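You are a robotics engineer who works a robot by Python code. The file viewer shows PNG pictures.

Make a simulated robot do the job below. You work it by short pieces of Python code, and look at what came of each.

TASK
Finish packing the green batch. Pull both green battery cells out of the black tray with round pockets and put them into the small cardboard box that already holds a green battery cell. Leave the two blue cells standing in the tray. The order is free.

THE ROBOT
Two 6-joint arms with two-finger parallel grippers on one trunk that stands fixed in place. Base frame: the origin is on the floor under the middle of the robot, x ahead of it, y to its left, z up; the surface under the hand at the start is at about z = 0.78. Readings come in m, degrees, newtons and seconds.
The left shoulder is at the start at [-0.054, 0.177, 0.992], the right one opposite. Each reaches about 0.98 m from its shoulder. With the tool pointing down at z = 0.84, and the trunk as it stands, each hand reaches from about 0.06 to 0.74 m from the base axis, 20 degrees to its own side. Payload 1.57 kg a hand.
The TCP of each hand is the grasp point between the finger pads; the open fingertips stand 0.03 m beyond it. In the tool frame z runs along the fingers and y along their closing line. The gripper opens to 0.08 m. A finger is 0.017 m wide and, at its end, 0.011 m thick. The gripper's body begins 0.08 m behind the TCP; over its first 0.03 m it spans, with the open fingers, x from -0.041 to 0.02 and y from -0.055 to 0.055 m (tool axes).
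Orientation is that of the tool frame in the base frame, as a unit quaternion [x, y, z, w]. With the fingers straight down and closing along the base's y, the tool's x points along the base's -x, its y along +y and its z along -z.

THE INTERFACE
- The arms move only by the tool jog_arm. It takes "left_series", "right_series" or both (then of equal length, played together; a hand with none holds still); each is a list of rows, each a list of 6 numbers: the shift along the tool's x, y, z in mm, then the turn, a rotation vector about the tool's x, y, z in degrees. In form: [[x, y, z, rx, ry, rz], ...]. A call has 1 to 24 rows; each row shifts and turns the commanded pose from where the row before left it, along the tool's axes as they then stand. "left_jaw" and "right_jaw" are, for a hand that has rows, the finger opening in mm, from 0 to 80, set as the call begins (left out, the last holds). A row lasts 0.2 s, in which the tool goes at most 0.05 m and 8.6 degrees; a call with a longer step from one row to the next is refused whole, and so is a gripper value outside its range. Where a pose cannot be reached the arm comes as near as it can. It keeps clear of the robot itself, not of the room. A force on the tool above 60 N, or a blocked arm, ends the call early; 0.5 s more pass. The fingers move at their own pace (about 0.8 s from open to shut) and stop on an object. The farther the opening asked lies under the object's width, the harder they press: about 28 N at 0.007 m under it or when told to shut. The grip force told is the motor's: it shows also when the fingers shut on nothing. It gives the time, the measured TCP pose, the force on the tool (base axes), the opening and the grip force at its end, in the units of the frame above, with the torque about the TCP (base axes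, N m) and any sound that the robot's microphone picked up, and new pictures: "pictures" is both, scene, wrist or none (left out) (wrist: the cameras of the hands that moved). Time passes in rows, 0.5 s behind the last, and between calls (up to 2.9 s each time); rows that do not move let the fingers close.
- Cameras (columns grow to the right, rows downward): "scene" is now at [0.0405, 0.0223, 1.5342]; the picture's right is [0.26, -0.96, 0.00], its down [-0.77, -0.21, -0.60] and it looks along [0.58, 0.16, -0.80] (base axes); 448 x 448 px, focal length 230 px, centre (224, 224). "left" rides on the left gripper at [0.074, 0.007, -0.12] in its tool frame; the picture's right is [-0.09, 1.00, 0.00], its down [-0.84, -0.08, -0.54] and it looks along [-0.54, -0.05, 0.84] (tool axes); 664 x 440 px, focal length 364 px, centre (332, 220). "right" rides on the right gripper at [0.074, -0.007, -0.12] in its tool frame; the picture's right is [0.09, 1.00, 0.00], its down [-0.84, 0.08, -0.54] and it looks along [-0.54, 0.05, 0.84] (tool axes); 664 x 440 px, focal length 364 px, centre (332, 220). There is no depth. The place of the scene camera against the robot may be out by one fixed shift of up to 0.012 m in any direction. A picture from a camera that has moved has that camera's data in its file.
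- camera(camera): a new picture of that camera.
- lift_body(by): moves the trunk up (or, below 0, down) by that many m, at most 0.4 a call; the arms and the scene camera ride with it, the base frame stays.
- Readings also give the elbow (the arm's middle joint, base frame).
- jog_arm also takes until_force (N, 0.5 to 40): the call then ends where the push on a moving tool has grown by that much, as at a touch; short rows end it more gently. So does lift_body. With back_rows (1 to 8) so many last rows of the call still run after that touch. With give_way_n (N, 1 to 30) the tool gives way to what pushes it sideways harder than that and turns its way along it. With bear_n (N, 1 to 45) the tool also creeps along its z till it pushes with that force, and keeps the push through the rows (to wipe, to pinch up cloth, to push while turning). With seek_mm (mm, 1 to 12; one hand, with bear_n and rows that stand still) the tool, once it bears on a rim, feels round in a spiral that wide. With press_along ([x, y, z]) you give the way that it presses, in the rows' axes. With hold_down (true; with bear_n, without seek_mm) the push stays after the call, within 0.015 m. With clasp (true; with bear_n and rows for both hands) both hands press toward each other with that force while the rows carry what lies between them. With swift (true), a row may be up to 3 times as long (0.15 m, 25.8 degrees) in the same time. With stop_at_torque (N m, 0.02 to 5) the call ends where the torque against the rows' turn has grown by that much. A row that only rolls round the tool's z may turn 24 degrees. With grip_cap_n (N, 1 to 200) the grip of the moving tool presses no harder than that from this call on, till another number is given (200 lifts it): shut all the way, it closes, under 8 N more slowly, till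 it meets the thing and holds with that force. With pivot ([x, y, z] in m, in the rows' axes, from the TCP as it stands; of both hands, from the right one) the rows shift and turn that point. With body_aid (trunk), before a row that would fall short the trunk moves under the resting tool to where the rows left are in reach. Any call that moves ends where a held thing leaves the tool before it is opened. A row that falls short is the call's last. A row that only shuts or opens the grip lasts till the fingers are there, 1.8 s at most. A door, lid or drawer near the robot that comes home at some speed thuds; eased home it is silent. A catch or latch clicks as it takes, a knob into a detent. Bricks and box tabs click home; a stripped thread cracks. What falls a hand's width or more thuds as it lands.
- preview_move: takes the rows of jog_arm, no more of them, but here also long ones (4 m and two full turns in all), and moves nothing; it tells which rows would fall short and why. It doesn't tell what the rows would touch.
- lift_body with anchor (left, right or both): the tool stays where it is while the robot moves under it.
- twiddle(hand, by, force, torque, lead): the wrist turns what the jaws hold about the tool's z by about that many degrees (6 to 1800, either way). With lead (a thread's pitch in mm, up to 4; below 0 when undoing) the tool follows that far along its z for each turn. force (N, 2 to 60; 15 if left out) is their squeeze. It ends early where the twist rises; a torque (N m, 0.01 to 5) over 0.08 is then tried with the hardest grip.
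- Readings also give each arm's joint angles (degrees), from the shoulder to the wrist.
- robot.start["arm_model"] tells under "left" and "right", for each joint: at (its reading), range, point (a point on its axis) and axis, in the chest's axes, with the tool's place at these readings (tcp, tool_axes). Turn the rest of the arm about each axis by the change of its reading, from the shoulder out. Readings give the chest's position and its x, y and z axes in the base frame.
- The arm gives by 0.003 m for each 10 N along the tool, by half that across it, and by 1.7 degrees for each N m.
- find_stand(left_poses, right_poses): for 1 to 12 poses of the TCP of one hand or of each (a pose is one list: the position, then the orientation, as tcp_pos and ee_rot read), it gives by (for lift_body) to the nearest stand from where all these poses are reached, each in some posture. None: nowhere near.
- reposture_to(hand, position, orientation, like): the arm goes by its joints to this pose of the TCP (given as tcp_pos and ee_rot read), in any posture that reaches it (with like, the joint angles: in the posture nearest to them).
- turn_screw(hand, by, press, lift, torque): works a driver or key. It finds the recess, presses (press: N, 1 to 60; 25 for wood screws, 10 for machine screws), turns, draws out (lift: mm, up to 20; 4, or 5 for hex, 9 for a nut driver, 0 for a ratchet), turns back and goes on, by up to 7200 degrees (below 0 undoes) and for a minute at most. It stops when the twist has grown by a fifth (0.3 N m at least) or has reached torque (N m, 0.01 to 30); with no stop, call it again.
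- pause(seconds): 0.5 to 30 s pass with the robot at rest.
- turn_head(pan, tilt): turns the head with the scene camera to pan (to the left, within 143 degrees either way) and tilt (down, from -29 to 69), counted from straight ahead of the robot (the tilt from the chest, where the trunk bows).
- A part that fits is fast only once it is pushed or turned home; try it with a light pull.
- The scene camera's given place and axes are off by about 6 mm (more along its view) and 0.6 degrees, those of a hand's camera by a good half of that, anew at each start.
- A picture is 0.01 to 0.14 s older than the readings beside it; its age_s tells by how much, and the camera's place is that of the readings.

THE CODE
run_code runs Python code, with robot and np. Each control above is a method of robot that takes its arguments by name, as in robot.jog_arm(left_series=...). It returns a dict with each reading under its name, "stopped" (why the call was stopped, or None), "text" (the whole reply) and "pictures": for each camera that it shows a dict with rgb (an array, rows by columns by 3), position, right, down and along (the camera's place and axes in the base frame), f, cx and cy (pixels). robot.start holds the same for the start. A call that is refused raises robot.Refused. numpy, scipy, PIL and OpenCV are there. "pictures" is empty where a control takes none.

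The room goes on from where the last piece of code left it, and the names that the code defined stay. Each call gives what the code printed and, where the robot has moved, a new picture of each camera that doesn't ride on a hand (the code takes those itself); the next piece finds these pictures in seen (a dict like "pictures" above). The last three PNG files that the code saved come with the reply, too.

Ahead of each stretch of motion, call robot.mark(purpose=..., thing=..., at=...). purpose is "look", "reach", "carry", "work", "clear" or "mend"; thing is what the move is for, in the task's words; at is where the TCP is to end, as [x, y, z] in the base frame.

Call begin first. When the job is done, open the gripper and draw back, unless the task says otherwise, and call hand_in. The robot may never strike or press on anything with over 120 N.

Request:
begin()

```text
The code runs in /workdir/runs/start0.
time_s: 0.0
left_tcp_pos: [0.4466, 0.3487, 1.1523]
left_ee_rot: [0.0, 1.0, 0.0, 0.0]
left_force: [-0.2, 0.1, -0.5]
left_wrist_torque: [-0.03, 0.03, 0.02]
left_width: 0.08
left_gripper_force: 0.0
left_joint angles: [21.3, 13.3, 0.0, 68.9, 3.0, 82.4, -21.5]
left_elbow: [0.066, 0.2041, 1.313]
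right_tcp_pos: [0.508, -0.1407, 1.1529]
right_ee_rot: [0.001, 1.0, -0.001, 0.0]
right_force: [0.1, 0.7, 0.0]
right_wrist_torque: [0.01, 0.02, 0.0]
right_width: 0.0799
right_gripper_force: 0.0
right_joint angles: [-4.0, 19.7, 0.0, 65.1, -0.6, 81.8, 4.1]
right_elbow: [0.1077, -0.1717, 1.2955]
trunk travel left (down, up): [-0.275, 0.053]
chest position: [-0.0826, -0.0005, 0.9957]
chest axes: [[0.9899, -0.0002, -0.1421], [0.0002, 1.0, 0.0], [0.1421, 0.0, 0.9899]]
head pan, tilt: [15.2, 53.2]
at 0 s; pictures: scene
```

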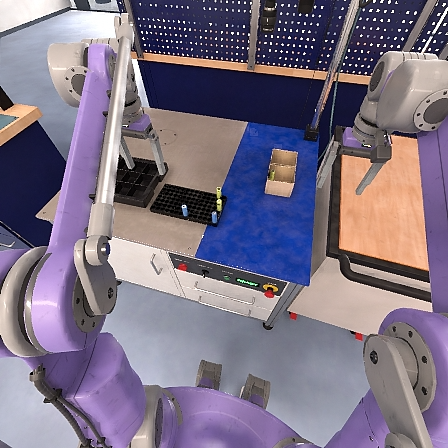

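```python
from PIL import Image
import numpy as np
print(robot.start.keys())
def save(p,name,scale=1,crop=None):
    im=Image.fromarray(p['rgb'])
    if crop: im=im.crop(crop)
    if scale!=1: im=im.resize((int(im.width*scale),int(im.height*scale)),Image.LANCZOS)
    im.save(name)
S=robot.camera(camera='scene')['pictures']['scene']
L=robot.camera(camera='left')['pictures']['left']
R=robot.camera(camera='right')['pictures']['right']
save(S,'s.png',5,(130,120,330,260)); save(L,'l.png',2); save(R,'r.png',2)
for p in (S,L,R): print({k:v for k,v in p.items() if k!='rgb'})
print(robot.start['arm_model'])
```

```text
dict_keys(['stopped', 'text', 'time_s', 'left_tcp_pos', 'left_ee_rot', 'left_force', 'left_wrist_torque', 'left_width', 'left_gripper_force', 'left_joint angles', 'left_elbow', 'right_tcp_pos', 'right_ee_rot', 'right_force', 'right_wrist_torque', 'right_width', 'right_gripper_force', 'right_joint angles', 'right_elbow', 'trunk travel left (down, up)', 'chest position', 'chest axes', 'head pan, tilt', 'pictures', 'arm_model'])
{'position': array([0.0405, 0.0223, 1.5342]), 'right': array([ 0.2624, -0.965 ,  0.    ]), 'down': array([-0.7723, -0.21  , -0.5996]), 'along': array([ 0.5786,  0.1573, -0.8003]), 'f': 230.5, 'cx': 224.0, 'cy': 224.0, 'age_s': 0.04}
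{'position': array([0.3745, 0.3555, 1.2732]), 'right': array([0.0921, 0.9957, 0.0011]), 'down': array([ 0.8367, -0.0781,  0.542 ]), 'along': array([ 0.5398, -0.0489, -0.8404]), 'f': 363.7, 'cx': 332.0, 'cy': 220.0, 'age_s': 0.032}
{'position': array([ 0.4341, -0.1491,  1.2729]), 'right': array([-0.0908,  0.9959,  0.0013]), 'down': array([0.8372, 0.0756, 0.5418]), 'along': array([ 0.5394,  0.0503, -0.8405]), 'f': 363.7, 'cx': 332.0, 'cy': 220.0, 'age_s': 0.049}
{'left': {'at': [21.33, 13.28, 0.0, 68.87, 2.99, 82.39, -21.54], 'range': [[-129.0, 129.0], [-52.0, 84.0], [0.0, 0.0], [28.0, 167.0], [-164.0, 164.0], [-115.0, 115.0], [-172.0, 172.0]], 'point': [[0.03, 0.1766, -0.1619], [0.03, 0.1766, 0.0], [0.052, 0.1852, 0.1002], [0.1035, 0.2052, 0.334], [0.3787, 0.3127, 0.4482], [0.4719, 0.3491, 0.4482], [0.4811, 0.3491, 0.3839]], 'axis': [[0.0, 0.0, 1.0], [0.0, 0.0, 0.0], [0.0, 0.0, 0.0], [0.0, 0.0, 0.0], [-0.9315, -0.3637, 0.0], [-0.3632, 0.9303, -0.0521], [-0.1422, 0.0, 0.9899]], 'slides': [False, False, False, False, False, False, False], 'tcp': [0.5032, 0.3491, 0.2305], 'tool_axes': [[-0.9899, 0.0002, -0.1422], [0.0002, 1.0, 0.0001], [0.1422, 0.0, -0.9899]]}, 'right': {'at': [-4.0, 19.68, 0.0, 65.13, -0.57, 81.83, 4.05], 'range': [[-129.0, 129.0], [-52.0, 84.0], [0.0, 0.0], [28.0, 167.0], [-164.0, 164.0], [-115.0, 115.0], [-172.0, 172.0]], 'point': [[0.03, -0.1766, -0.1619], [0.03, -0.1766, 0.0], [0.0646, -0.1741, 0.0969], [0.1453, -0.1685, 0.3231], [0.432, -0.1485, 0.4564], [0.5318, -0.1415, 0.4564], [0.5411, -0.1415, 0.392]], 'axis': [[0.0, 0.0, -1.0], [0.0, 0.0, 0.0], [0.0, 0.0, 0.0], [0.0, 0.0, 0.0], [0.9976, 0.0697, 0.0], [-0.0697, 0.9975, -0.01], [0.1424, 0.0, -0.9898]], 'slides': [False, False, False, False, False, False, False], 'tcp': [0.5631, -0.1415, 0.2386], 'tool_axes':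 [[-0.9898, 0.0002, -0.1424], [0.0002, 1.0, 0.0001], [0.1424, 0.0, -0.9898]]}}
at 0 s; pictures: s.png, l.png, r.png
```

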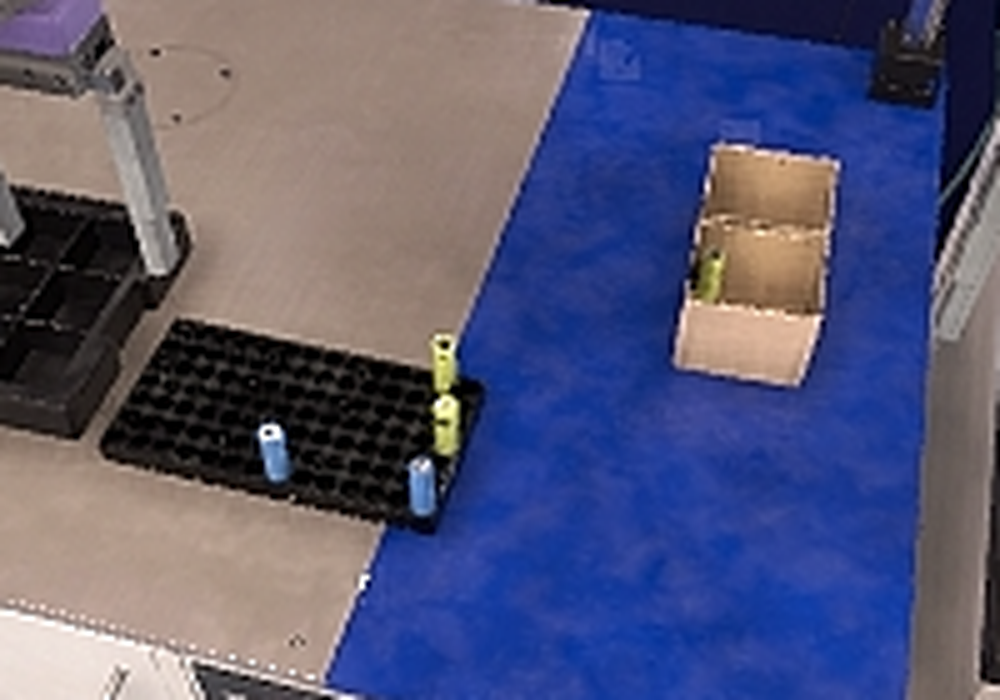

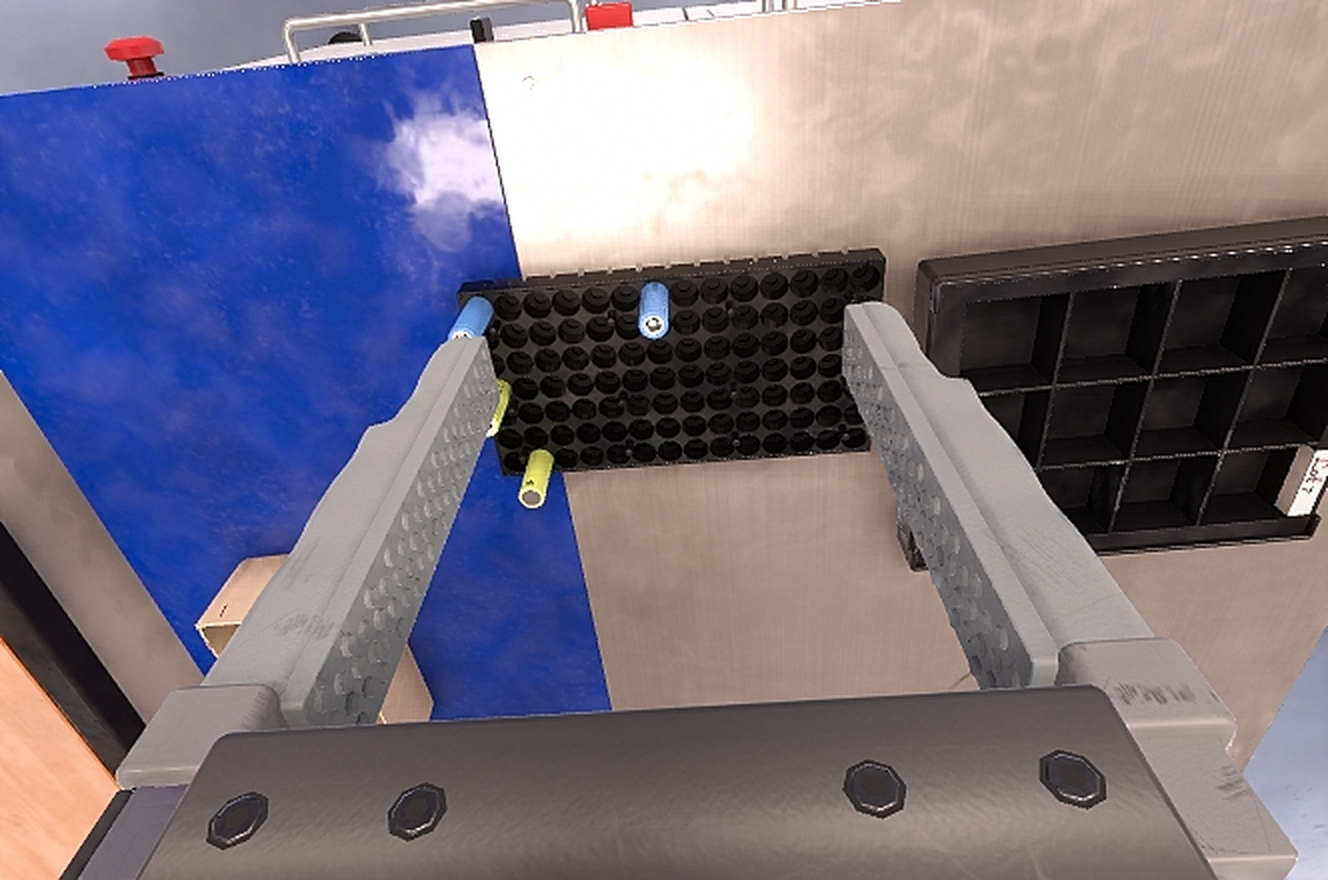

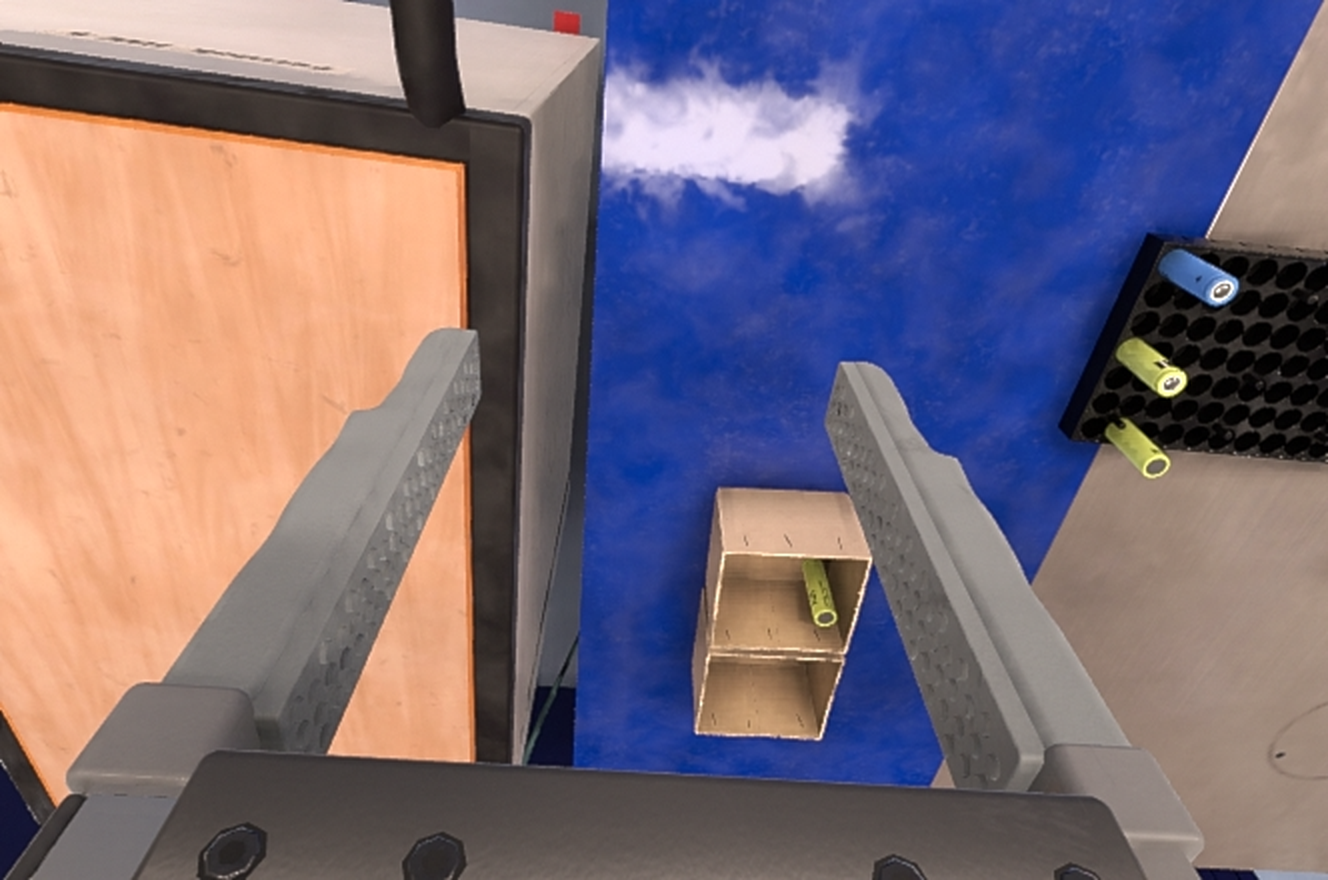

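```python
save(L,'l.png',8,(210,125,360,265)); save(R,'r.png',8,(520,105,664,250)); save(R,'r2.png',8,(335,235,455,380))
```

```text
at 0 s; pictures: l.png, r.png, r2.png
```

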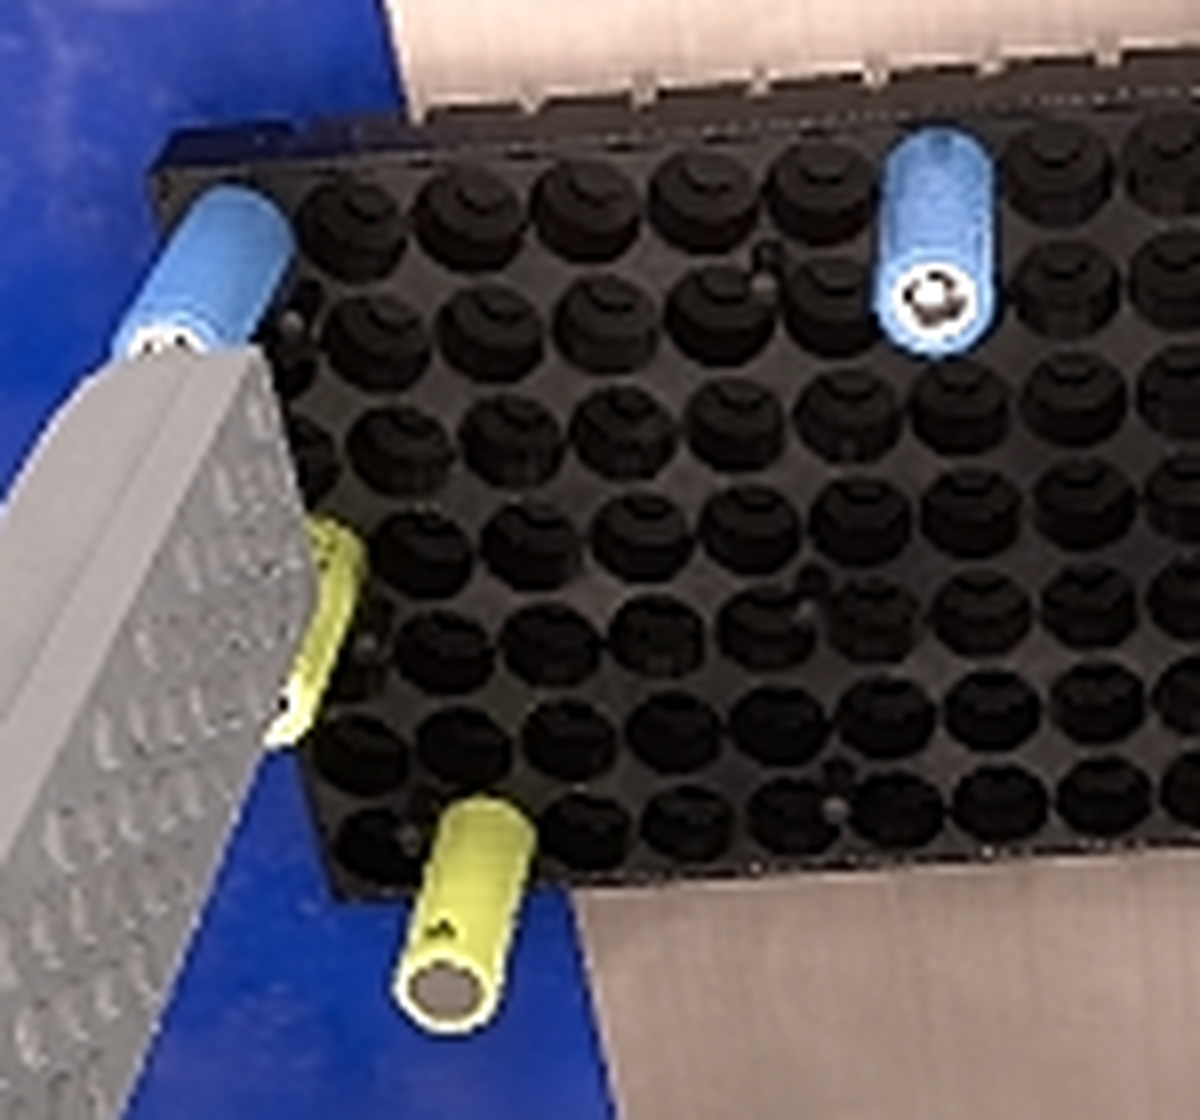

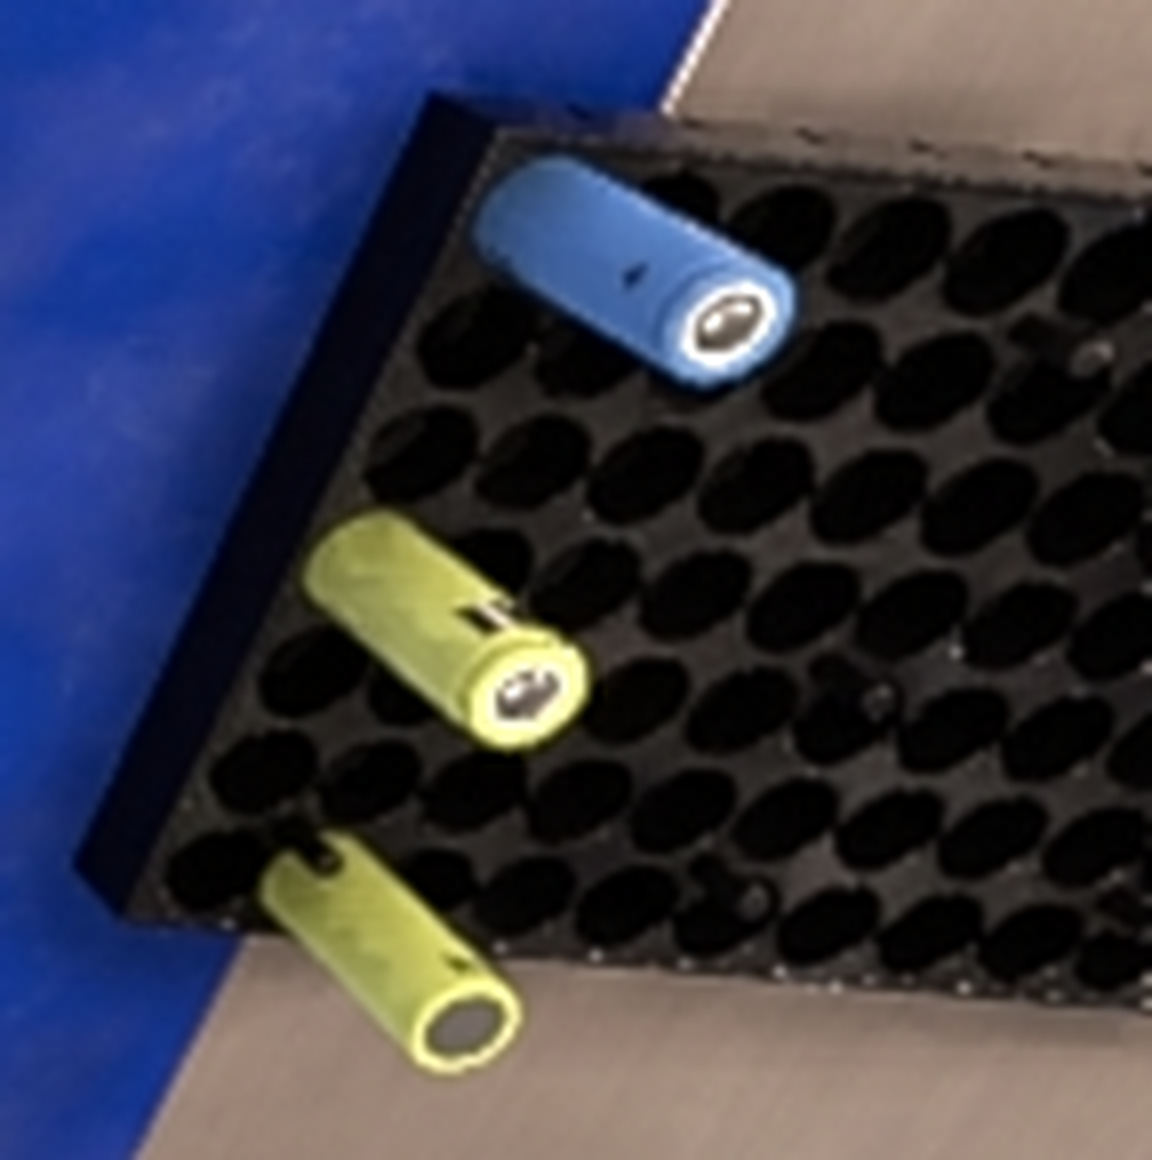

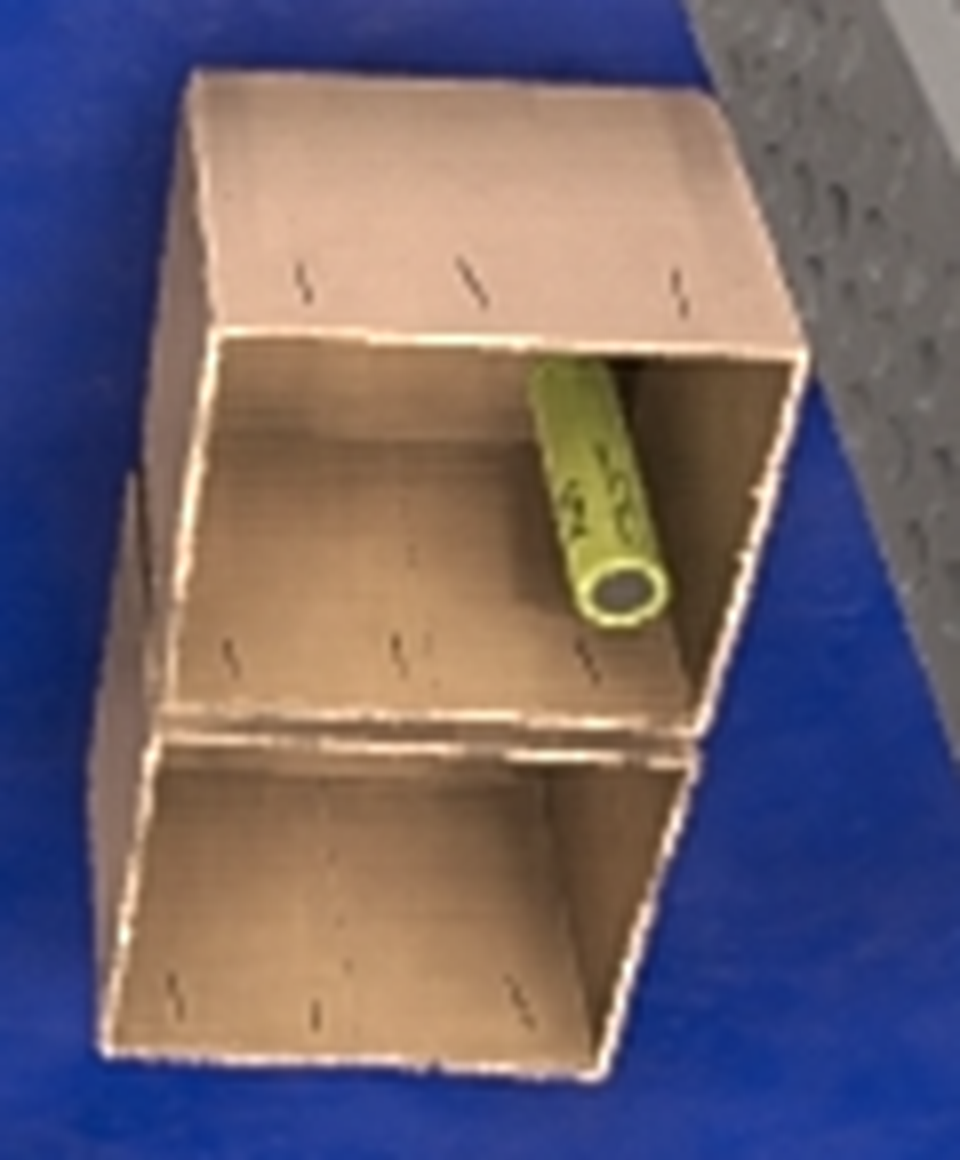

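```python
def ray(p,u,v):
    d=p['along']+p['right']*(u-p['cx'])/p['f']+p['down']*(v-p['cy'])/p['f']
    return np.array(p['position']),d/np.linalg.norm(d)
def tri(*obs):
    A=np.zeros((3,3));b=np.zeros(3);rs=[]
    for p,u,v in obs:
        o,d=ray(p,u,v);M=np.eye(3)-np.outer(d,d);A+=M;b+=M@o;rs.append((o,M))
    x=np.linalg.solve(A,b)
    return x.round(4),[round(float(np.linalg.norm(M@(x-o))),4) for o,M in rs]
def atz(p,u,v,z):
    o,d=ray(p,u,v);return (o+d*(z-o[2])/d[2]).round(4)
def proj(p,X):
    d=np.array(X)-p['position'];z=d@p['along']
    return np.array([p['cx']+p['f']*(d@p['right'])/z,p['cy']+p['f']*(d@p['down'])/z])
l=lambda x,y:(L,210+x/8,125+y/8)
r=lambda x,y:(R,520+x/8,105+y/8)
r2=lambda x,y:(R,335+x/8,235+y/8)
s=lambda x,y:(S,130+x/5,120+y/5)
print('G2 top',tri(l(445,988),r(466,1025)),tri(l(445,988),r(466,1025),s(443,344)))
print('G1 top',tri(r(528,692),s(447,403)))
print('B1 top',tri(l(165,352),r(730,322)),tri(r(730,322),s(422,467)))
print('B2 top',tri(l(935,298),s(271,433)))
print('tray corner top near',tri(l(150,175),r(497,130)))
print('tray corner top far',tri(l(337,900),r(125,918)))
print('tray corner bottom near',tri(l(177,130),r(432,92)))
print('mat/table edge',tri((L,473/2,45/2),s(325,685)))
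print('box rim NR',tri(r2(218,333),s(822,315)))
print('box rim NL',tri(r2(806,352),s(683,300)))
print('box rim FR',tri(r2(168,712),s(830,230)))
print('box rim FL',tri(r2(700,728),s(700,219)))
print('box bot NR',tri(r2(195,72),s(802,386)))
print('box bot NR',tri(r2(195,72),(L,243/2,560/2)))
print('box rim NR',tri(r2(218,333),(L,197/2,627/2)))
print('cell in box',tri(r2(622,592),s(716,256)))
save(S,'s.png',12,(250,140,310,205))
save(L,'l.png',8,(85,265,235,375))
```

```text
G2 top (array([0.6949, 0.2282, 0.845 ]), [0.0037, 0.0037]) (array([0.6962, 0.2267, 0.85  ]), [0.0079, 0.0006, 0.0079])
G1 top (array([0.6291, 0.2   , 0.8612]), [0.0038, 0.0038])
B1 top (array([0.5637, 0.2083, 0.8459]), [0.0039, 0.0039]) (array([0.5658, 0.202 , 0.858 ]), [0.0023, 0.0023])
B2 top (array([0.5627, 0.329 , 0.8583]), [0.007, 0.007])
tray corner top near (array([0.5519, 0.1963, 0.7946]), [0.0031, 0.0031])
tray corner top far (array([0.7081, 0.1956, 0.7941]), [0.0036, 0.0036])
tray corner bottom near (array([0.5514, 0.1966, 0.7746]), [0.0033, 0.0033])
mat/table edge (array([0.405 , 0.2362, 0.7828]), [0.0052, 0.0052])
box rim NR (array([ 0.7762, -0.0727,  0.8881]), [0.0044, 0.0044])
box rim NL (array([0.7869, 0.0394, 0.869 ]), [0.0034, 0.0034])
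box rim FR (array([ 0.8722, -0.0694,  0.8936]), [0.0074, 0.0074])
box rim FL (array([0.886 , 0.041 , 0.8743]), [0.0051, 0.0051])
box bot NR (array([ 0.7708, -0.0736,  0.8147]), [0.002, 0.002])
box bot NR (array([ 0.7934, -0.0691,  0.7749]), [0.0037, 0.0037])
box rim NR (array([ 0.7954, -0.0697,  0.8543]), [0.004, 0.004])
cell in box (array([0.8581, 0.0208, 0.8625]), [0.003, 0.003])
at 0 s; pictures: s.png, l.png
```

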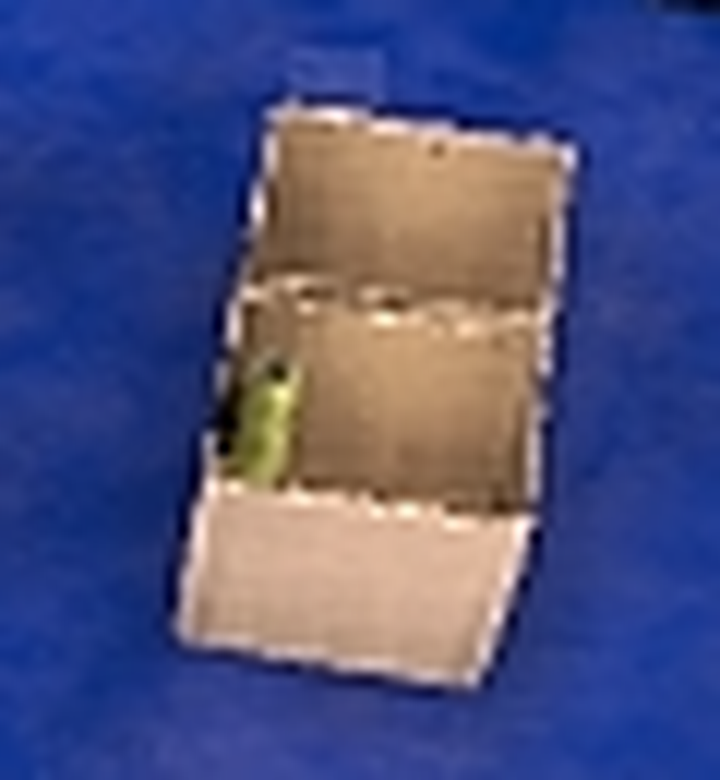

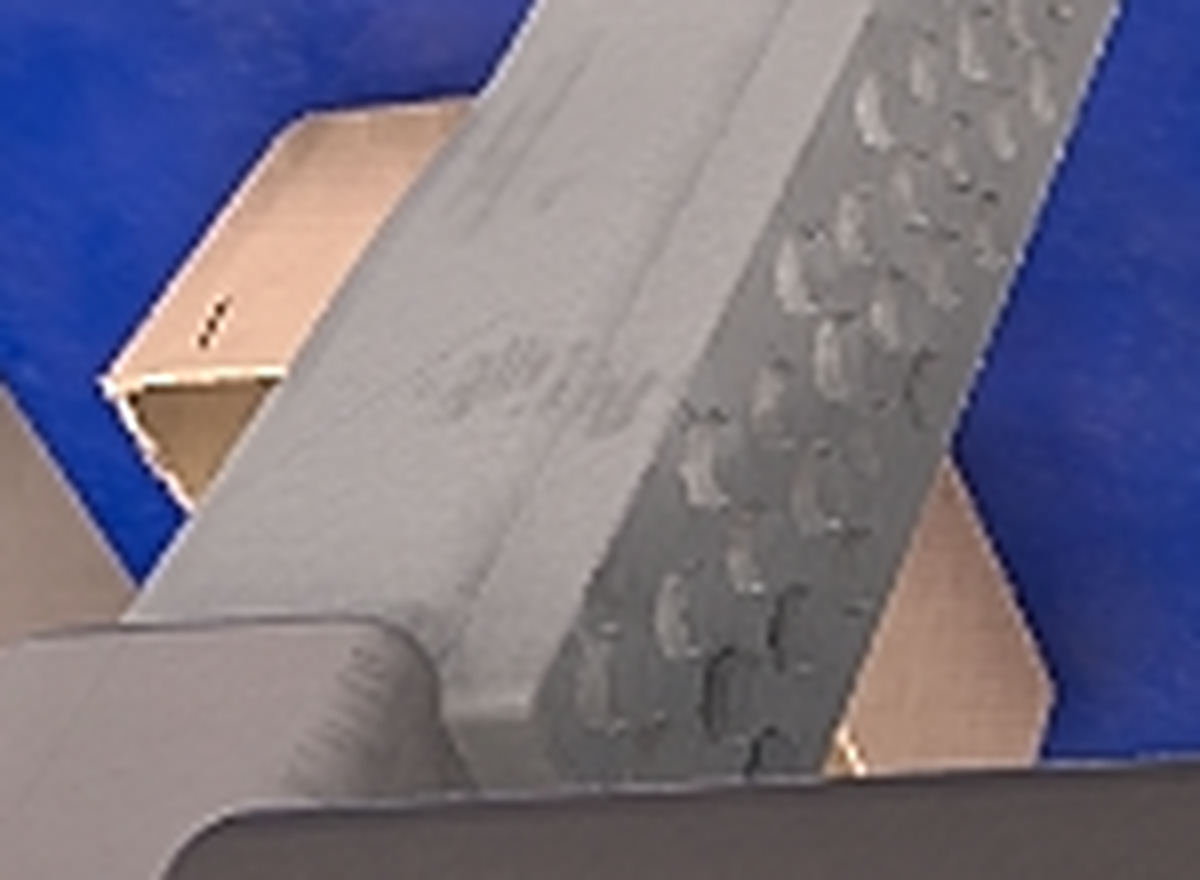

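```python
from scipy.spatial.transform import Rotation as Rot
for n,q in dict(NR=(218,333),NL=(806,352),FR=(168,712),FL=(700,728),B2NR=(158,738),B2NL=(695,765),B2FR=(105,1052),B2FL=(603,1077)).items():
    print(n,atz(*r2(*q),0.857))
print('cell in box',atz(*r2(622,592),0.846))
print('G1',atz(*r(528,692),0.846),'G2',atz(*r(466,1025),0.846),'B1',atz(*r(730,322),0.846))
print('G2 L',atz(*l(445,988),0.846),'B1',atz(*l(165,352),0.846),'B2',atz(*l(935,298),0.846))
R0=Rot.from_quat([0,1,0,0])
def ori(tilt,yaw=0):
    # tilt: fingers lean forward (+x) by tilt deg; yaw about base z
    return Rot.from_euler('z',yaw,degrees=True)*Rot.from_euler('y',-tilt,degrees=True)*R0
print(ori(20).as_matrix().round(2))
for t in (0,10,20,30,40):
    poses=[list(p)+list(ori(t).as_quat()) for p in ([0.63,0.207,0.845],[0.695,0.228,0.845],[0.845,-0.03,0.845],[0.845,-0.03,0.96])]
    a=robot.find_stand(left_poses=poses)
    print(t,a['text'])
```

```text
NR [ 0.7984 -0.0694  0.857 ]
NL [0.7931 0.0426 0.857 ]
FR [ 0.903  -0.0656  0.857 ]
FL [0.8979 0.0461 0.857 ]
B2NR [ 0.9111 -0.0667  0.857 ]
B2NL [0.9093 0.0476 0.857 ]
B2FR [ 1.0174 -0.0656  0.857 ]
B2FL [1.0164 0.0503 0.857 ]
cell in box [0.8709 0.0258 0.846 ]
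G1 [0.6327 0.209  0.846 ] G2 [0.6986 0.2295 0.846 ] B1 [0.5677 0.2098 0.846 ]
G2 L [0.6895 0.2288 0.846 ] B1 [0.5594 0.2085 0.846 ] B2 [0.5615 0.3322 0.846 ]
[[-0.94  0.    0.34]
 [ 0.    1.    0.  ]
 [-0.34  0.   -0.94]]
0 by: None
10 by: None
20 by: None
30 by: None
40 by: None
at 0 s; pictures: scene
```

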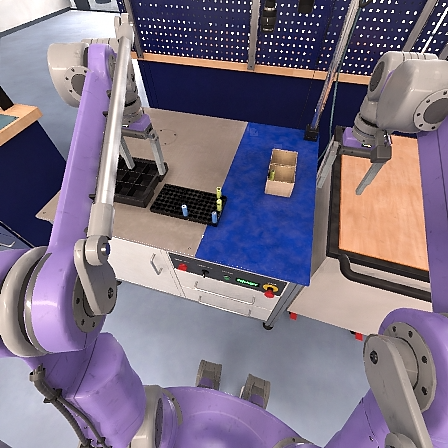

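```python
pts=dict(G1=[0.63,0.207,0.845],G2=[0.695,0.228,0.845],G2up=[0.695,0.228,0.95],b1=[0.825,-0.03,0.845],b1up=[0.825,-0.03,0.94],b2=[0.825,0.015,0.845],b3=[0.85,-0.02,0.845])
for hand in ('left','right'):
  for t in (0,15,30,45,60):
    out=[]
    for n,p in pts.items():
        a=robot.find_stand(**{hand+'_poses':[list(p)+list(ori(t).as_quat())]})
        out.append(f"{n}:{a.get('by')}")
    print(hand,t,out)
print(a)
```

```text
left 0 ['G1:0.0', 'G2:None', 'G2up:None', 'b1:None', 'b1up:None', 'b2:None', 'b3:None']
left 15 ['G1:0.0', 'G2:0.0', 'G2up:0.0', 'b1:None', 'b1up:None', 'b2:None', 'b3:None']
left 30 ['G1:0.0', 'G2:0.0', 'G2up:0.0', 'b1:None', 'b1up:None', 'b2:None', 'b3:None']
left 45 ['G1:0.0', 'G2:0.0', 'G2up:0.0', 'b1:None', 'b1up:None', 'b2:None', 'b3:None']
left 60 ['G1:0.0', 'G2:0.0', 'G2up:0.0', 'b1:0.0', 'b1up:None', 'b2:0.0', 'b3:None']
right 0 ['G1:None', 'G2:None', 'G2up:None', 'b1:None', 'b1up:None', 'b2:None', 'b3:None']
right 15 ['G1:None', 'G2:None', 'G2up:None', 'b1:None', 'b1up:None', 'b2:None', 'b3:None']
right 30 ['G1:0.0', 'G2:None', 'G2up:None', 'b1:None', 'b1up:None', 'b2:None', 'b3:None']
right 45 ['G1:0.0', 'G2:0.0', 'G2up:None', 'b1:None', 'b1up:None', 'b2:None', 'b3:None']
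right 60 ['G1:0.0', 'G2:0.0', 'G2up:0.0', 'b1:0.0', 'b1up:0.0', 'b2:0.0', 'b3:None']
{'stopped': None, 'text': 'by: None', 'by': None, 'pictures': {}}
at 0 s; pictures: scene
```

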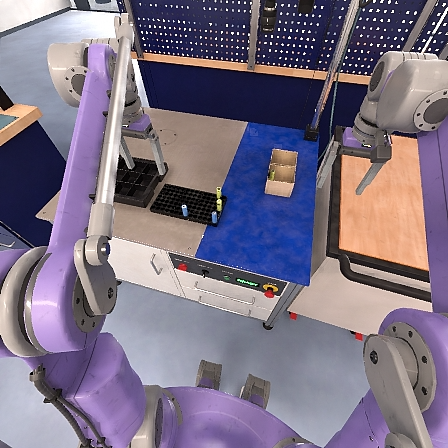

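```python
st=robot.start
cur={h:(np.array(st[h+'_tcp_pos']),Rot.from_quat(st[h+'_ee_rot'])) for h in ('left','right')}
def row(p0,R0_,p1,R1_):
    return list(R0_.inv().apply(np.array(p1)-p0)*1000)+list((R0_.inv()*R1_).as_rotvec(degrees=True))
def prev(hand,poses):
    p0,Ra=cur[hand];rows=[]
    for p,Rb in poses:
        rows.append([float(x) for x in row(p0,Ra,p,Rb)]);p0,Ra=np.array(p),Rb
    return robot.preview_move(**{hand+'_series':rows})
for hand,yaw in (('left',-12),('right',10)):
  for t in (0,20,30,40,50):
    a=prev(hand,[([0.825,-0.02,0.85],ori(t,yaw))])
    print(hand,t,a['text'])
print(a.keys())
print(prev('left',[([0.695,0.228,0.85],ori(0))])['text'])
```

```text
left 0 left hand would fall short: row 1 (row 1: the arm is stretched; short by 0.256 m and 5.0 degrees; no clear posture reaches the last pose from here; with body_aid the robot looks for a place from which the rows are in reach)
left 20 left hand would fall short: row 1 (row 1: the arm is stretched; short by 0.139 m and 6.0 degrees; no clear posture reaches the last pose from here; with body_aid the robot looks for a place from which the rows are in reach)
left 30 left hand would fall short: row 1 (row 1: the arm is stretched; short by 0.07 m and 3.0 degrees; the last pose is in reach with the trunk moved by 0.05 m; with body_aid the robot looks for a place from which the rows are in reach)
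left 40 every row is in reach
left 50 every row is in reach
right 0 right hand would fall short: row 1 (row 1: the arm is stretched; short by 0.258 m and 6.0 degrees; no clear posture reaches the last pose from here; with body_aid the robot looks for a place from which the rows are in reach)
right 20 right hand would fall short: row 1 (row 1: the arm is stretched; short by 0.146 m and 7.0 degrees; no clear posture reaches the last pose from here; with body_aid the robot looks for a place from which the rows are in reach)
right 30 right hand would fall short: row 1 (row 1: the arm is stretched; short by 0.064 m and 4.0 degrees; the last pose is in reach with the trunk moved by 0.05 m; with body_aid the robot looks for a place from which the rows are in reach)
right 40 every row is in reach
right 50 every row is in reach
dict_keys(['stopped', 'text', 'every row is in reach', 'pictures'])
every row is in reach
at 0 s; pictures: scene
```

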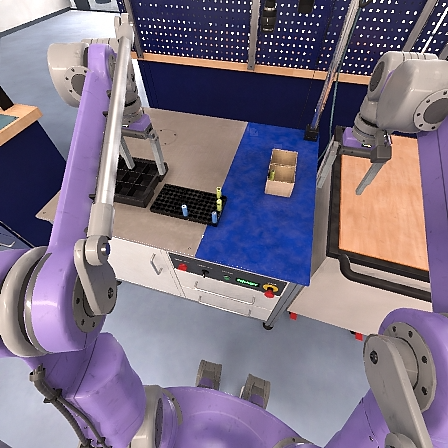

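```python
def ok(hand,p,Rb):
    return 'every row is in reach' == prev(hand,[(p,Rb)])['text'].strip()
def maxx(hand,y,z,t,yaw):
    lo,hi=0.72,0.93
    for i in range(6):
        m=(lo+hi)/2
        if ok(hand,[m,y,z],ori(t,yaw)): lo=m
        else: hi=m
    return round(lo,3)
import time
t0=time.time()
for hand,yaw in (('left',0),('right',0)):
  for t in (35,40,45,50,55):
    print(hand,t,[(y,z,maxx(hand,y,z,t,yaw)) for y in (-0.035,0.01) for z in (0.85,0.95)],round(time.time()-t0))
```

```text
left 35 [(-0.035, 0.85, 0.799), (-0.035, 0.95, 0.782), (0.01, 0.85, 0.812), (0.01, 0.95, 0.795)] 4
left 40 [(-0.035, 0.85, 0.815), (-0.035, 0.95, 0.802), (0.01, 0.85, 0.828), (0.01, 0.95, 0.812)] 9
left 45 [(-0.035, 0.85, 0.832), (-0.035, 0.95, 0.818), (0.01, 0.85, 0.841), (0.01, 0.95, 0.828)] 13
left 50 [(-0.035, 0.85, 0.845), (-0.035, 0.95, 0.835), (0.01, 0.85, 0.855), (0.01, 0.95, 0.845)] 18
left 55 [(-0.035, 0.85, 0.855), (-0.035, 0.95, 0.848), (0.01, 0.85, 0.868), (0.01, 0.95, 0.861)] 23
right 35 [(-0.035, 0.85, 0.818), (-0.035, 0.95, 0.802), (0.01, 0.85, 0.809), (0.01, 0.95, 0.792)] 27
right 40 [(-0.035, 0.85, 0.832), (-0.035, 0.95, 0.818), (0.01, 0.85, 0.822), (0.01, 0.95, 0.809)] 31
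right 45 [(-0.035, 0.85, 0.848), (-0.035, 0.95, 0.835), (0.01, 0.85, 0.838), (0.01, 0.95, 0.825)] 36
right 50 [(-0.035, 0.85, 0.861), (-0.035, 0.95, 0.851), (0.01, 0.85, 0.851), (0.01, 0.95, 0.841)] 40
right 55 [(-0.035, 0.85, 0.874), (-0.035, 0.95, 0.868), (0.01, 0.85, 0.864), (0.01, 0.95, 0.855)] 44
at 0 s; pictures: scene
```

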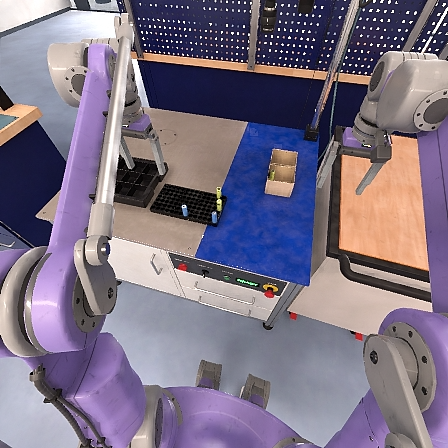

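```python
for t in (30,40):
  for z in (0.845,0.94):
    for x in (0.82,0.835,0.85,0.865,0.88,0.895):
        tx=prev('right',[([x,-0.02,z],ori(t,5))])['text']
        import re
        m=re.search(r'trunk moved by [-0-9.]+',tx)
        print(t,z,x,'OK' if tx.startswith('every') else (m.group(0) if m else 'no'))
```

```text
30 0.845 0.82 trunk moved by 0.05
30 0.845 0.835 trunk moved by 0.05
30 0.845 0.85 no
30 0.845 0.865 no
30 0.845 0.88 no
30 0.845 0.895 no
30 0.94 0.82 trunk moved by 0.05
30 0.94 0.835 no
30 0.94 0.85 no
30 0.94 0.865 no
30 0.94 0.88 no
30 0.94 0.895 no
40 0.845 0.82 OK
40 0.845 0.835 trunk moved by 0.05
40 0.845 0.85 trunk moved by 0.05
40 0.845 0.865 trunk moved by 0.05
40 0.845 0.88 no
40 0.845 0.895 no
40 0.94 0.82 OK
40 0.94 0.835 trunk moved by 0.05
40 0.94 0.85 trunk moved by 0.05
40 0.94 0.865 no
40 0.94 0.88 no
40 0.94 0.895 no
at 0 s; pictures: scene
```

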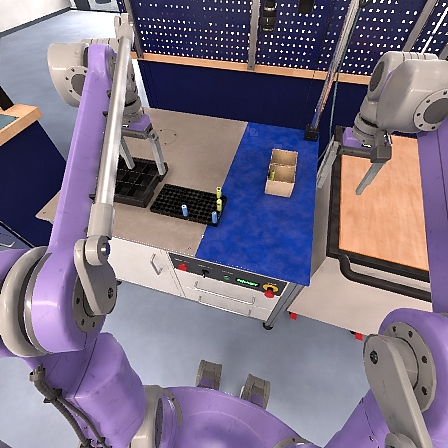

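```python
robot.mark(purpose='reach',thing='green battery cell',at=[0.508,-0.141,1.203])
a=robot.lift_body(by=0.05)
print(a['text'])
def upd(a):
    for h in ('left','right'):
        if h+'_tcp_pos' in a: cur[h]=(np.array(a[h+'_tcp_pos']),Rot.from_quat(a[h+'_ee_rot']))
upd(a)
S1=robot.camera(camera='scene')['pictures']['scene']
L1=robot.camera(camera='left')['pictures']['left']
R1=robot.camera(camera='right')['pictures']['right']
save(L1,'l.png',2); save(R1,'r.png',2)
for t in (35,40):
    print(t,[(y,z,maxx('right',y,z,t,5)) for y in (-0.035,0.0) for z in (0.845,0.94)])
```

```text
time_s: 1.2
left_tcp_pos: [0.4449, 0.3488, 1.2016]
left_ee_rot: [0.0, 1.0, 0.0, 0.001]
left_force: [-0.2, -0.7, 0.5]
left_wrist_torque: [-0.02, -0.01, 0.0]
left_width: 0.08
left_gripper_force: 0.0
left_joint angles: [21.5, 10.4, 0.0, 77.0, 1.6, 86.0, -21.6]
left_elbow: [0.0617, 0.1958, 1.377]
right_tcp_pos: [0.5052, -0.1423, 1.2022]
right_ee_rot: [0.001, 1.0, -0.001, 0.001]
right_force: [-0.8, 0.4, -0.6]
right_wrist_torque: [0.0, 0.0, -0.03]
right_width: 0.0799
right_gripper_force: 0.1
right_joint angles: [-4.0, 15.9, 0.0, 74.8, -0.3, 85.7, 4.0]
right_elbow: [0.0965, -0.1683, 1.3672]
trunk travel left (down, up): [-0.325, 0.003]
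chest position: [-0.0514, -0.0011, 1.0485]
chest axes: [[0.9974, 0.0, -0.0721], [0.0, 1.0, 0.0], [0.0721, 0.0, 0.9974]]
head pan, tilt: [15.2, 53.2]
35 [(-0.035, 0.845, 0.851), (-0.035, 0.94, 0.848), (0.0, 0.845, 0.845), (0.0, 0.94, 0.841)]
40 [(-0.035, 0.845, 0.864), (-0.035, 0.94, 0.864), (0.0, 0.845, 0.858), (0.0, 0.94, 0.855)]
at 1 s; pictures: scene, l.png, r.png
```

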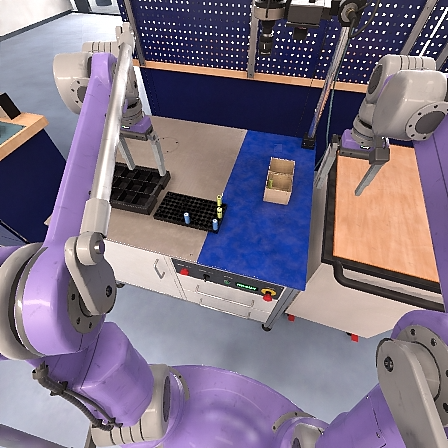

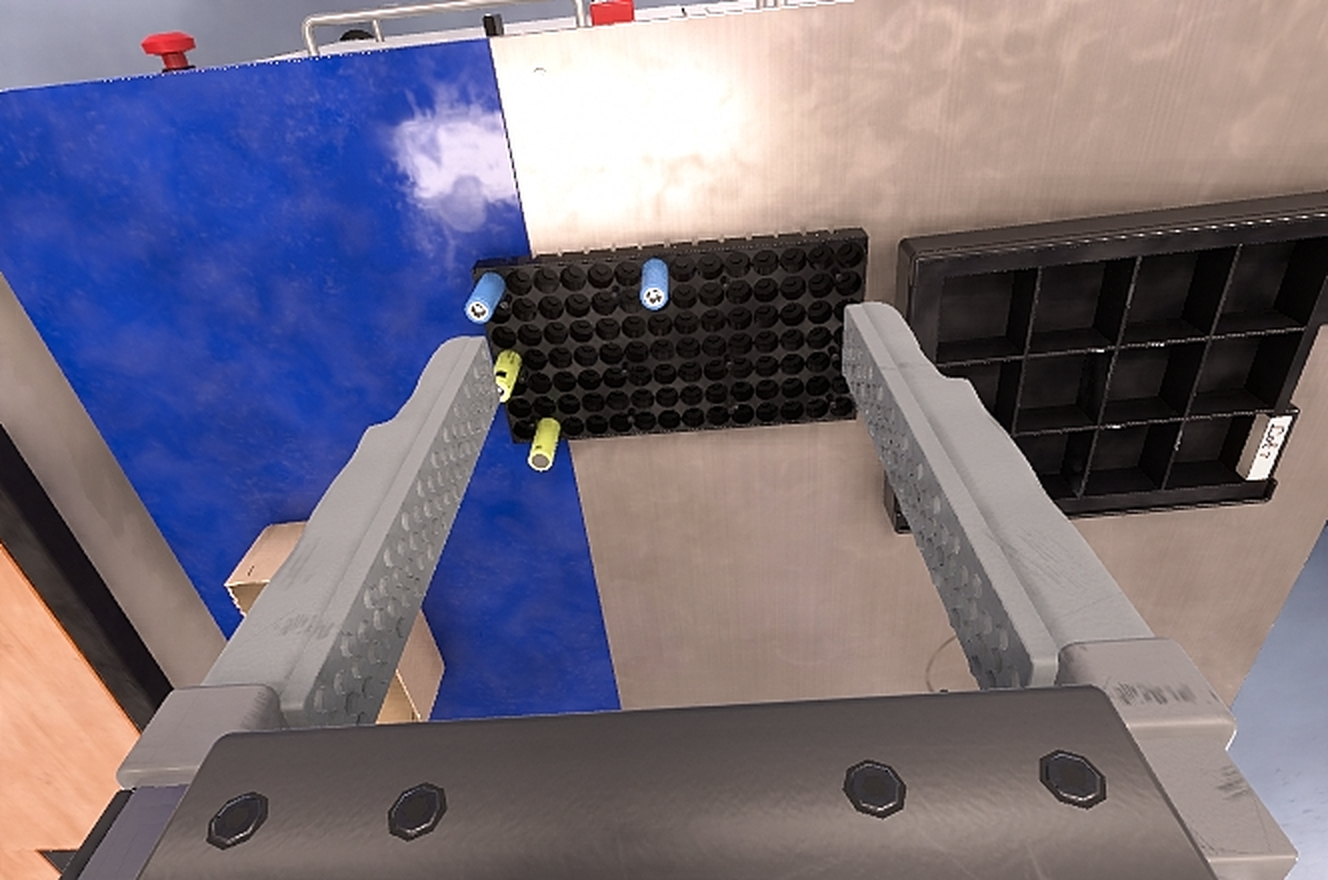

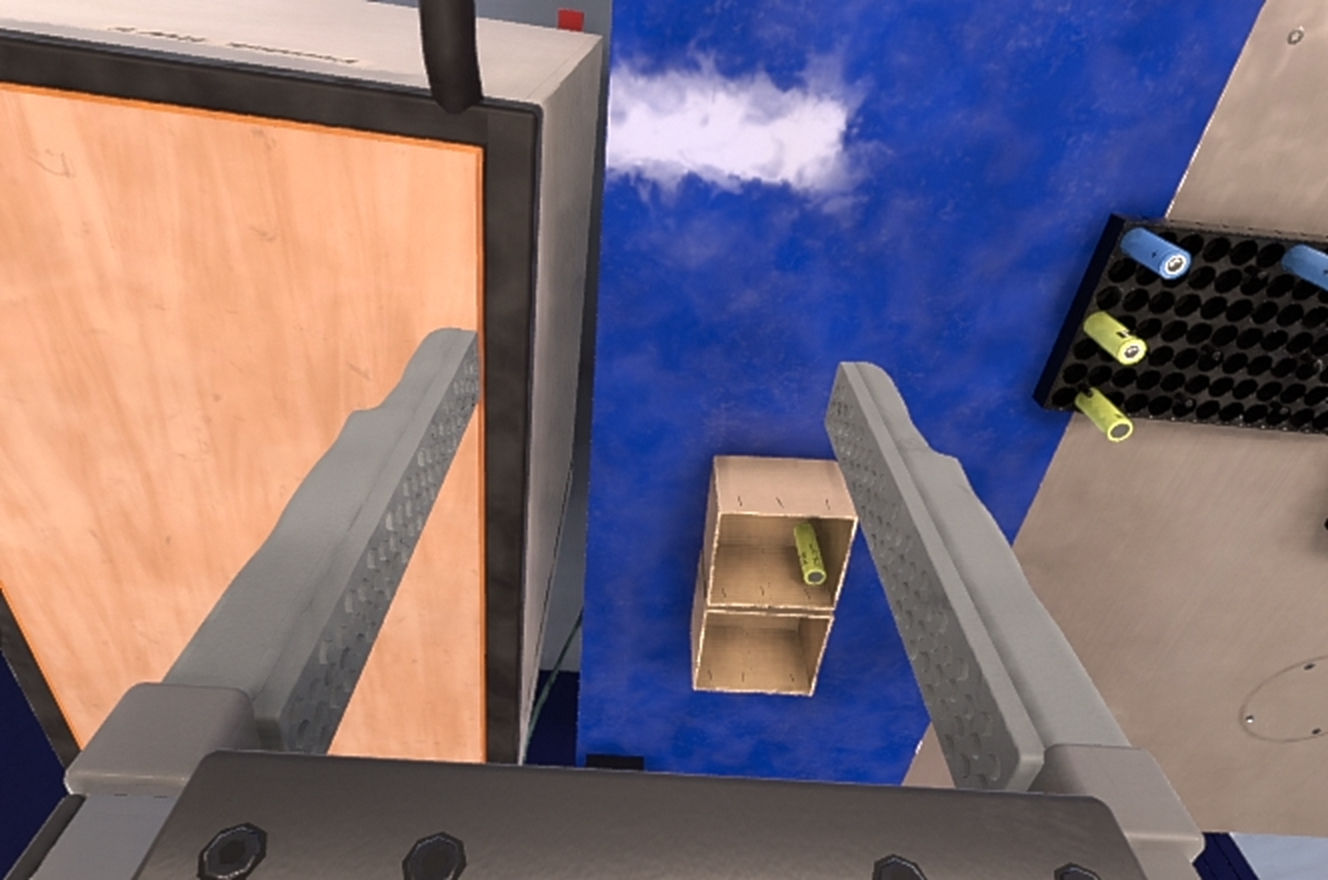

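```python
from scipy.spatial.transform import Slerp
print('overhead lens tip',tri((S,268,30),(S1,267,52)))
print('post base',atz(S1,308,146,0.78))
T=38
def rows_from(hand,poses):
    p0,Ra=cur[hand];rows=[]
    for p,Rb in poses:
        rows.append([float(x) for x in row(p0,Ra,p,Rb)]);p0,Ra=np.array(p),Rb
    return rows
def bez(ctrl,Ra,Rb,n,rot_span=(0,1),ease=0.6):
    ctrl=np.array(ctrl,float)
    from math import comb
    k=len(ctrl)-1
    u=np.linspace(0,1,400)
    P=sum(comb(k,i)*((1-u)**(k-i)*u**i)[:,None]*ctrl[i] for i in range(k+1))
    sl=np.r_[0,np.cumsum(np.linalg.norm(np.diff(P,axis=0),axis=1))];sl/=sl[-1]
    sp=Slerp([0,1],Rot.concatenate([Ra,Rb]))
    out=[]
    for i in range(1,n+1):
        x=i/n;e=(1-ease)*x+ease*(3*x*x-2*x**3)
        p=np.array([np.interp(e,sl,P[:,j]) for j in range(3)])
        w=np.clip((e-rot_span[0])/(rot_span[1]-rot_span[0]),0,1)
        out.append((p,sp(w)))
    return out
def chk(rows):
    r_=np.array(rows);print('n',len(rows),'max step',np.linalg.norm(r_[:,:3],axis=1).max().round(1),np.linalg.norm(r_[:,3:],axis=1).max().round(1))
G1=np.array([0.629,0.2083,0.845]);Rg=ori(T,25)
zt=Rg.apply([0,0,1])
grip=G1+[0,0,-0.013]
tcp_g=grip-0.015*zt
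pre=tcp_g-0.06*zt
print(tcp_g,pre)
p0,Ra=cur['right']
path=bez([p0,pre-0.10*zt,pre],Ra,Rg,14,(0,0.9))
rows=rows_from('right',path);chk(rows)
print(robot.preview_move(right_series=rows)['text'])
print(prev('right',[(pre,Rg),(tcp_g,Rg),(tcp_g+[0,0,0.1],Rg),([0.848,-0.025,0.945],ori(T,3)),([0.848,-0.025,0.84],ori(T,3)),(tcp_g+[0.066,0.021,0],Rg),(tcp_g+[0.066,0.021,0.1],Rg)])['text'])
```

```text
overhead lens tip (array([0.883 , 0.1189, 1.3397]), [0.0022, 0.0022])
post base [ 1.3034 -0.1443  0.78  ]
[0.62063032 0.20439715 0.84382016] [0.58715159 0.18878577 0.89110081]
n 14 max step 43.2 4.6
every row is in reach
every row is in reach
at 1 s; pictures: scene
```

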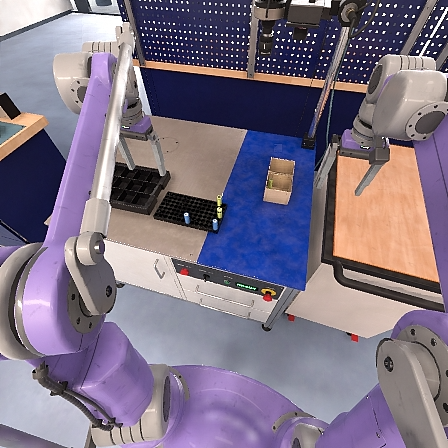

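```python
robot.mark(purpose='reach',thing='green battery cell',at=[float(x) for x in tcp_g])
a=robot.jog_arm(right_series=rows,right_jaw=40,pictures='wrist');upd(a)
print(a['text'])
R2=a['pictures']['right'];save(R2,'r.png',2)
print(cur['right'][0]-pre,(cur['right'][1]*Rg.inv()).as_rotvec(degrees=True))
print(proj(R2,G1)*2)
```

```text
time_s: 4.5
left_tcp_pos: [0.4467, 0.3498, 1.2025]
left_ee_rot: [0.0, 1.0, 0.0, 0.002]
left_force: [0.8, -0.7, -0.1]
left_wrist_torque: [0.02, 0.05, -0.01]
left_width: 0.08
left_gripper_force: 0.1
left_joint angles: [21.5, 10.5, 0.0, 76.6, 1.6, 85.9, -21.6]
left_elbow: [0.0626, 0.2009, 1.3794]
right_tcp_pos: [0.5879, 0.19, 0.8913]
right_ee_rot: [-0.205, 0.924, 0.072, 0.316]
right_force: [-0.8, 0.4, -0.5]
right_wrist_torque: [-0.02, 0.04, 0.02]
right_width: 0.0402
right_gripper_force: 0.0
right_joint angles: [-32.5, 41.9, 0.0, 129.1, -8.2, 49.1, 10.0]
right_elbow: [0.1933, -0.0512, 1.2879]
right joints allow a turn about the tool's z of: [160.0, -180.0]
trunk travel left (down, up): [-0.325, 0.003]
chest position: [-0.0507, 0.0008, 1.0474]
chest axes: [[0.9973, 0.0, -0.073], [0.0, 1.0, 0.0001], [0.073, -0.0001, 0.9973]]
head pan, tilt: [15.2, 53.2]
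[0.00074841 0.00121423 0.00019919] [0.09878514 0.26137193 0.08709165]
[657.65288802 320.09646343]
at 4 s; pictures: scene, r.png
```

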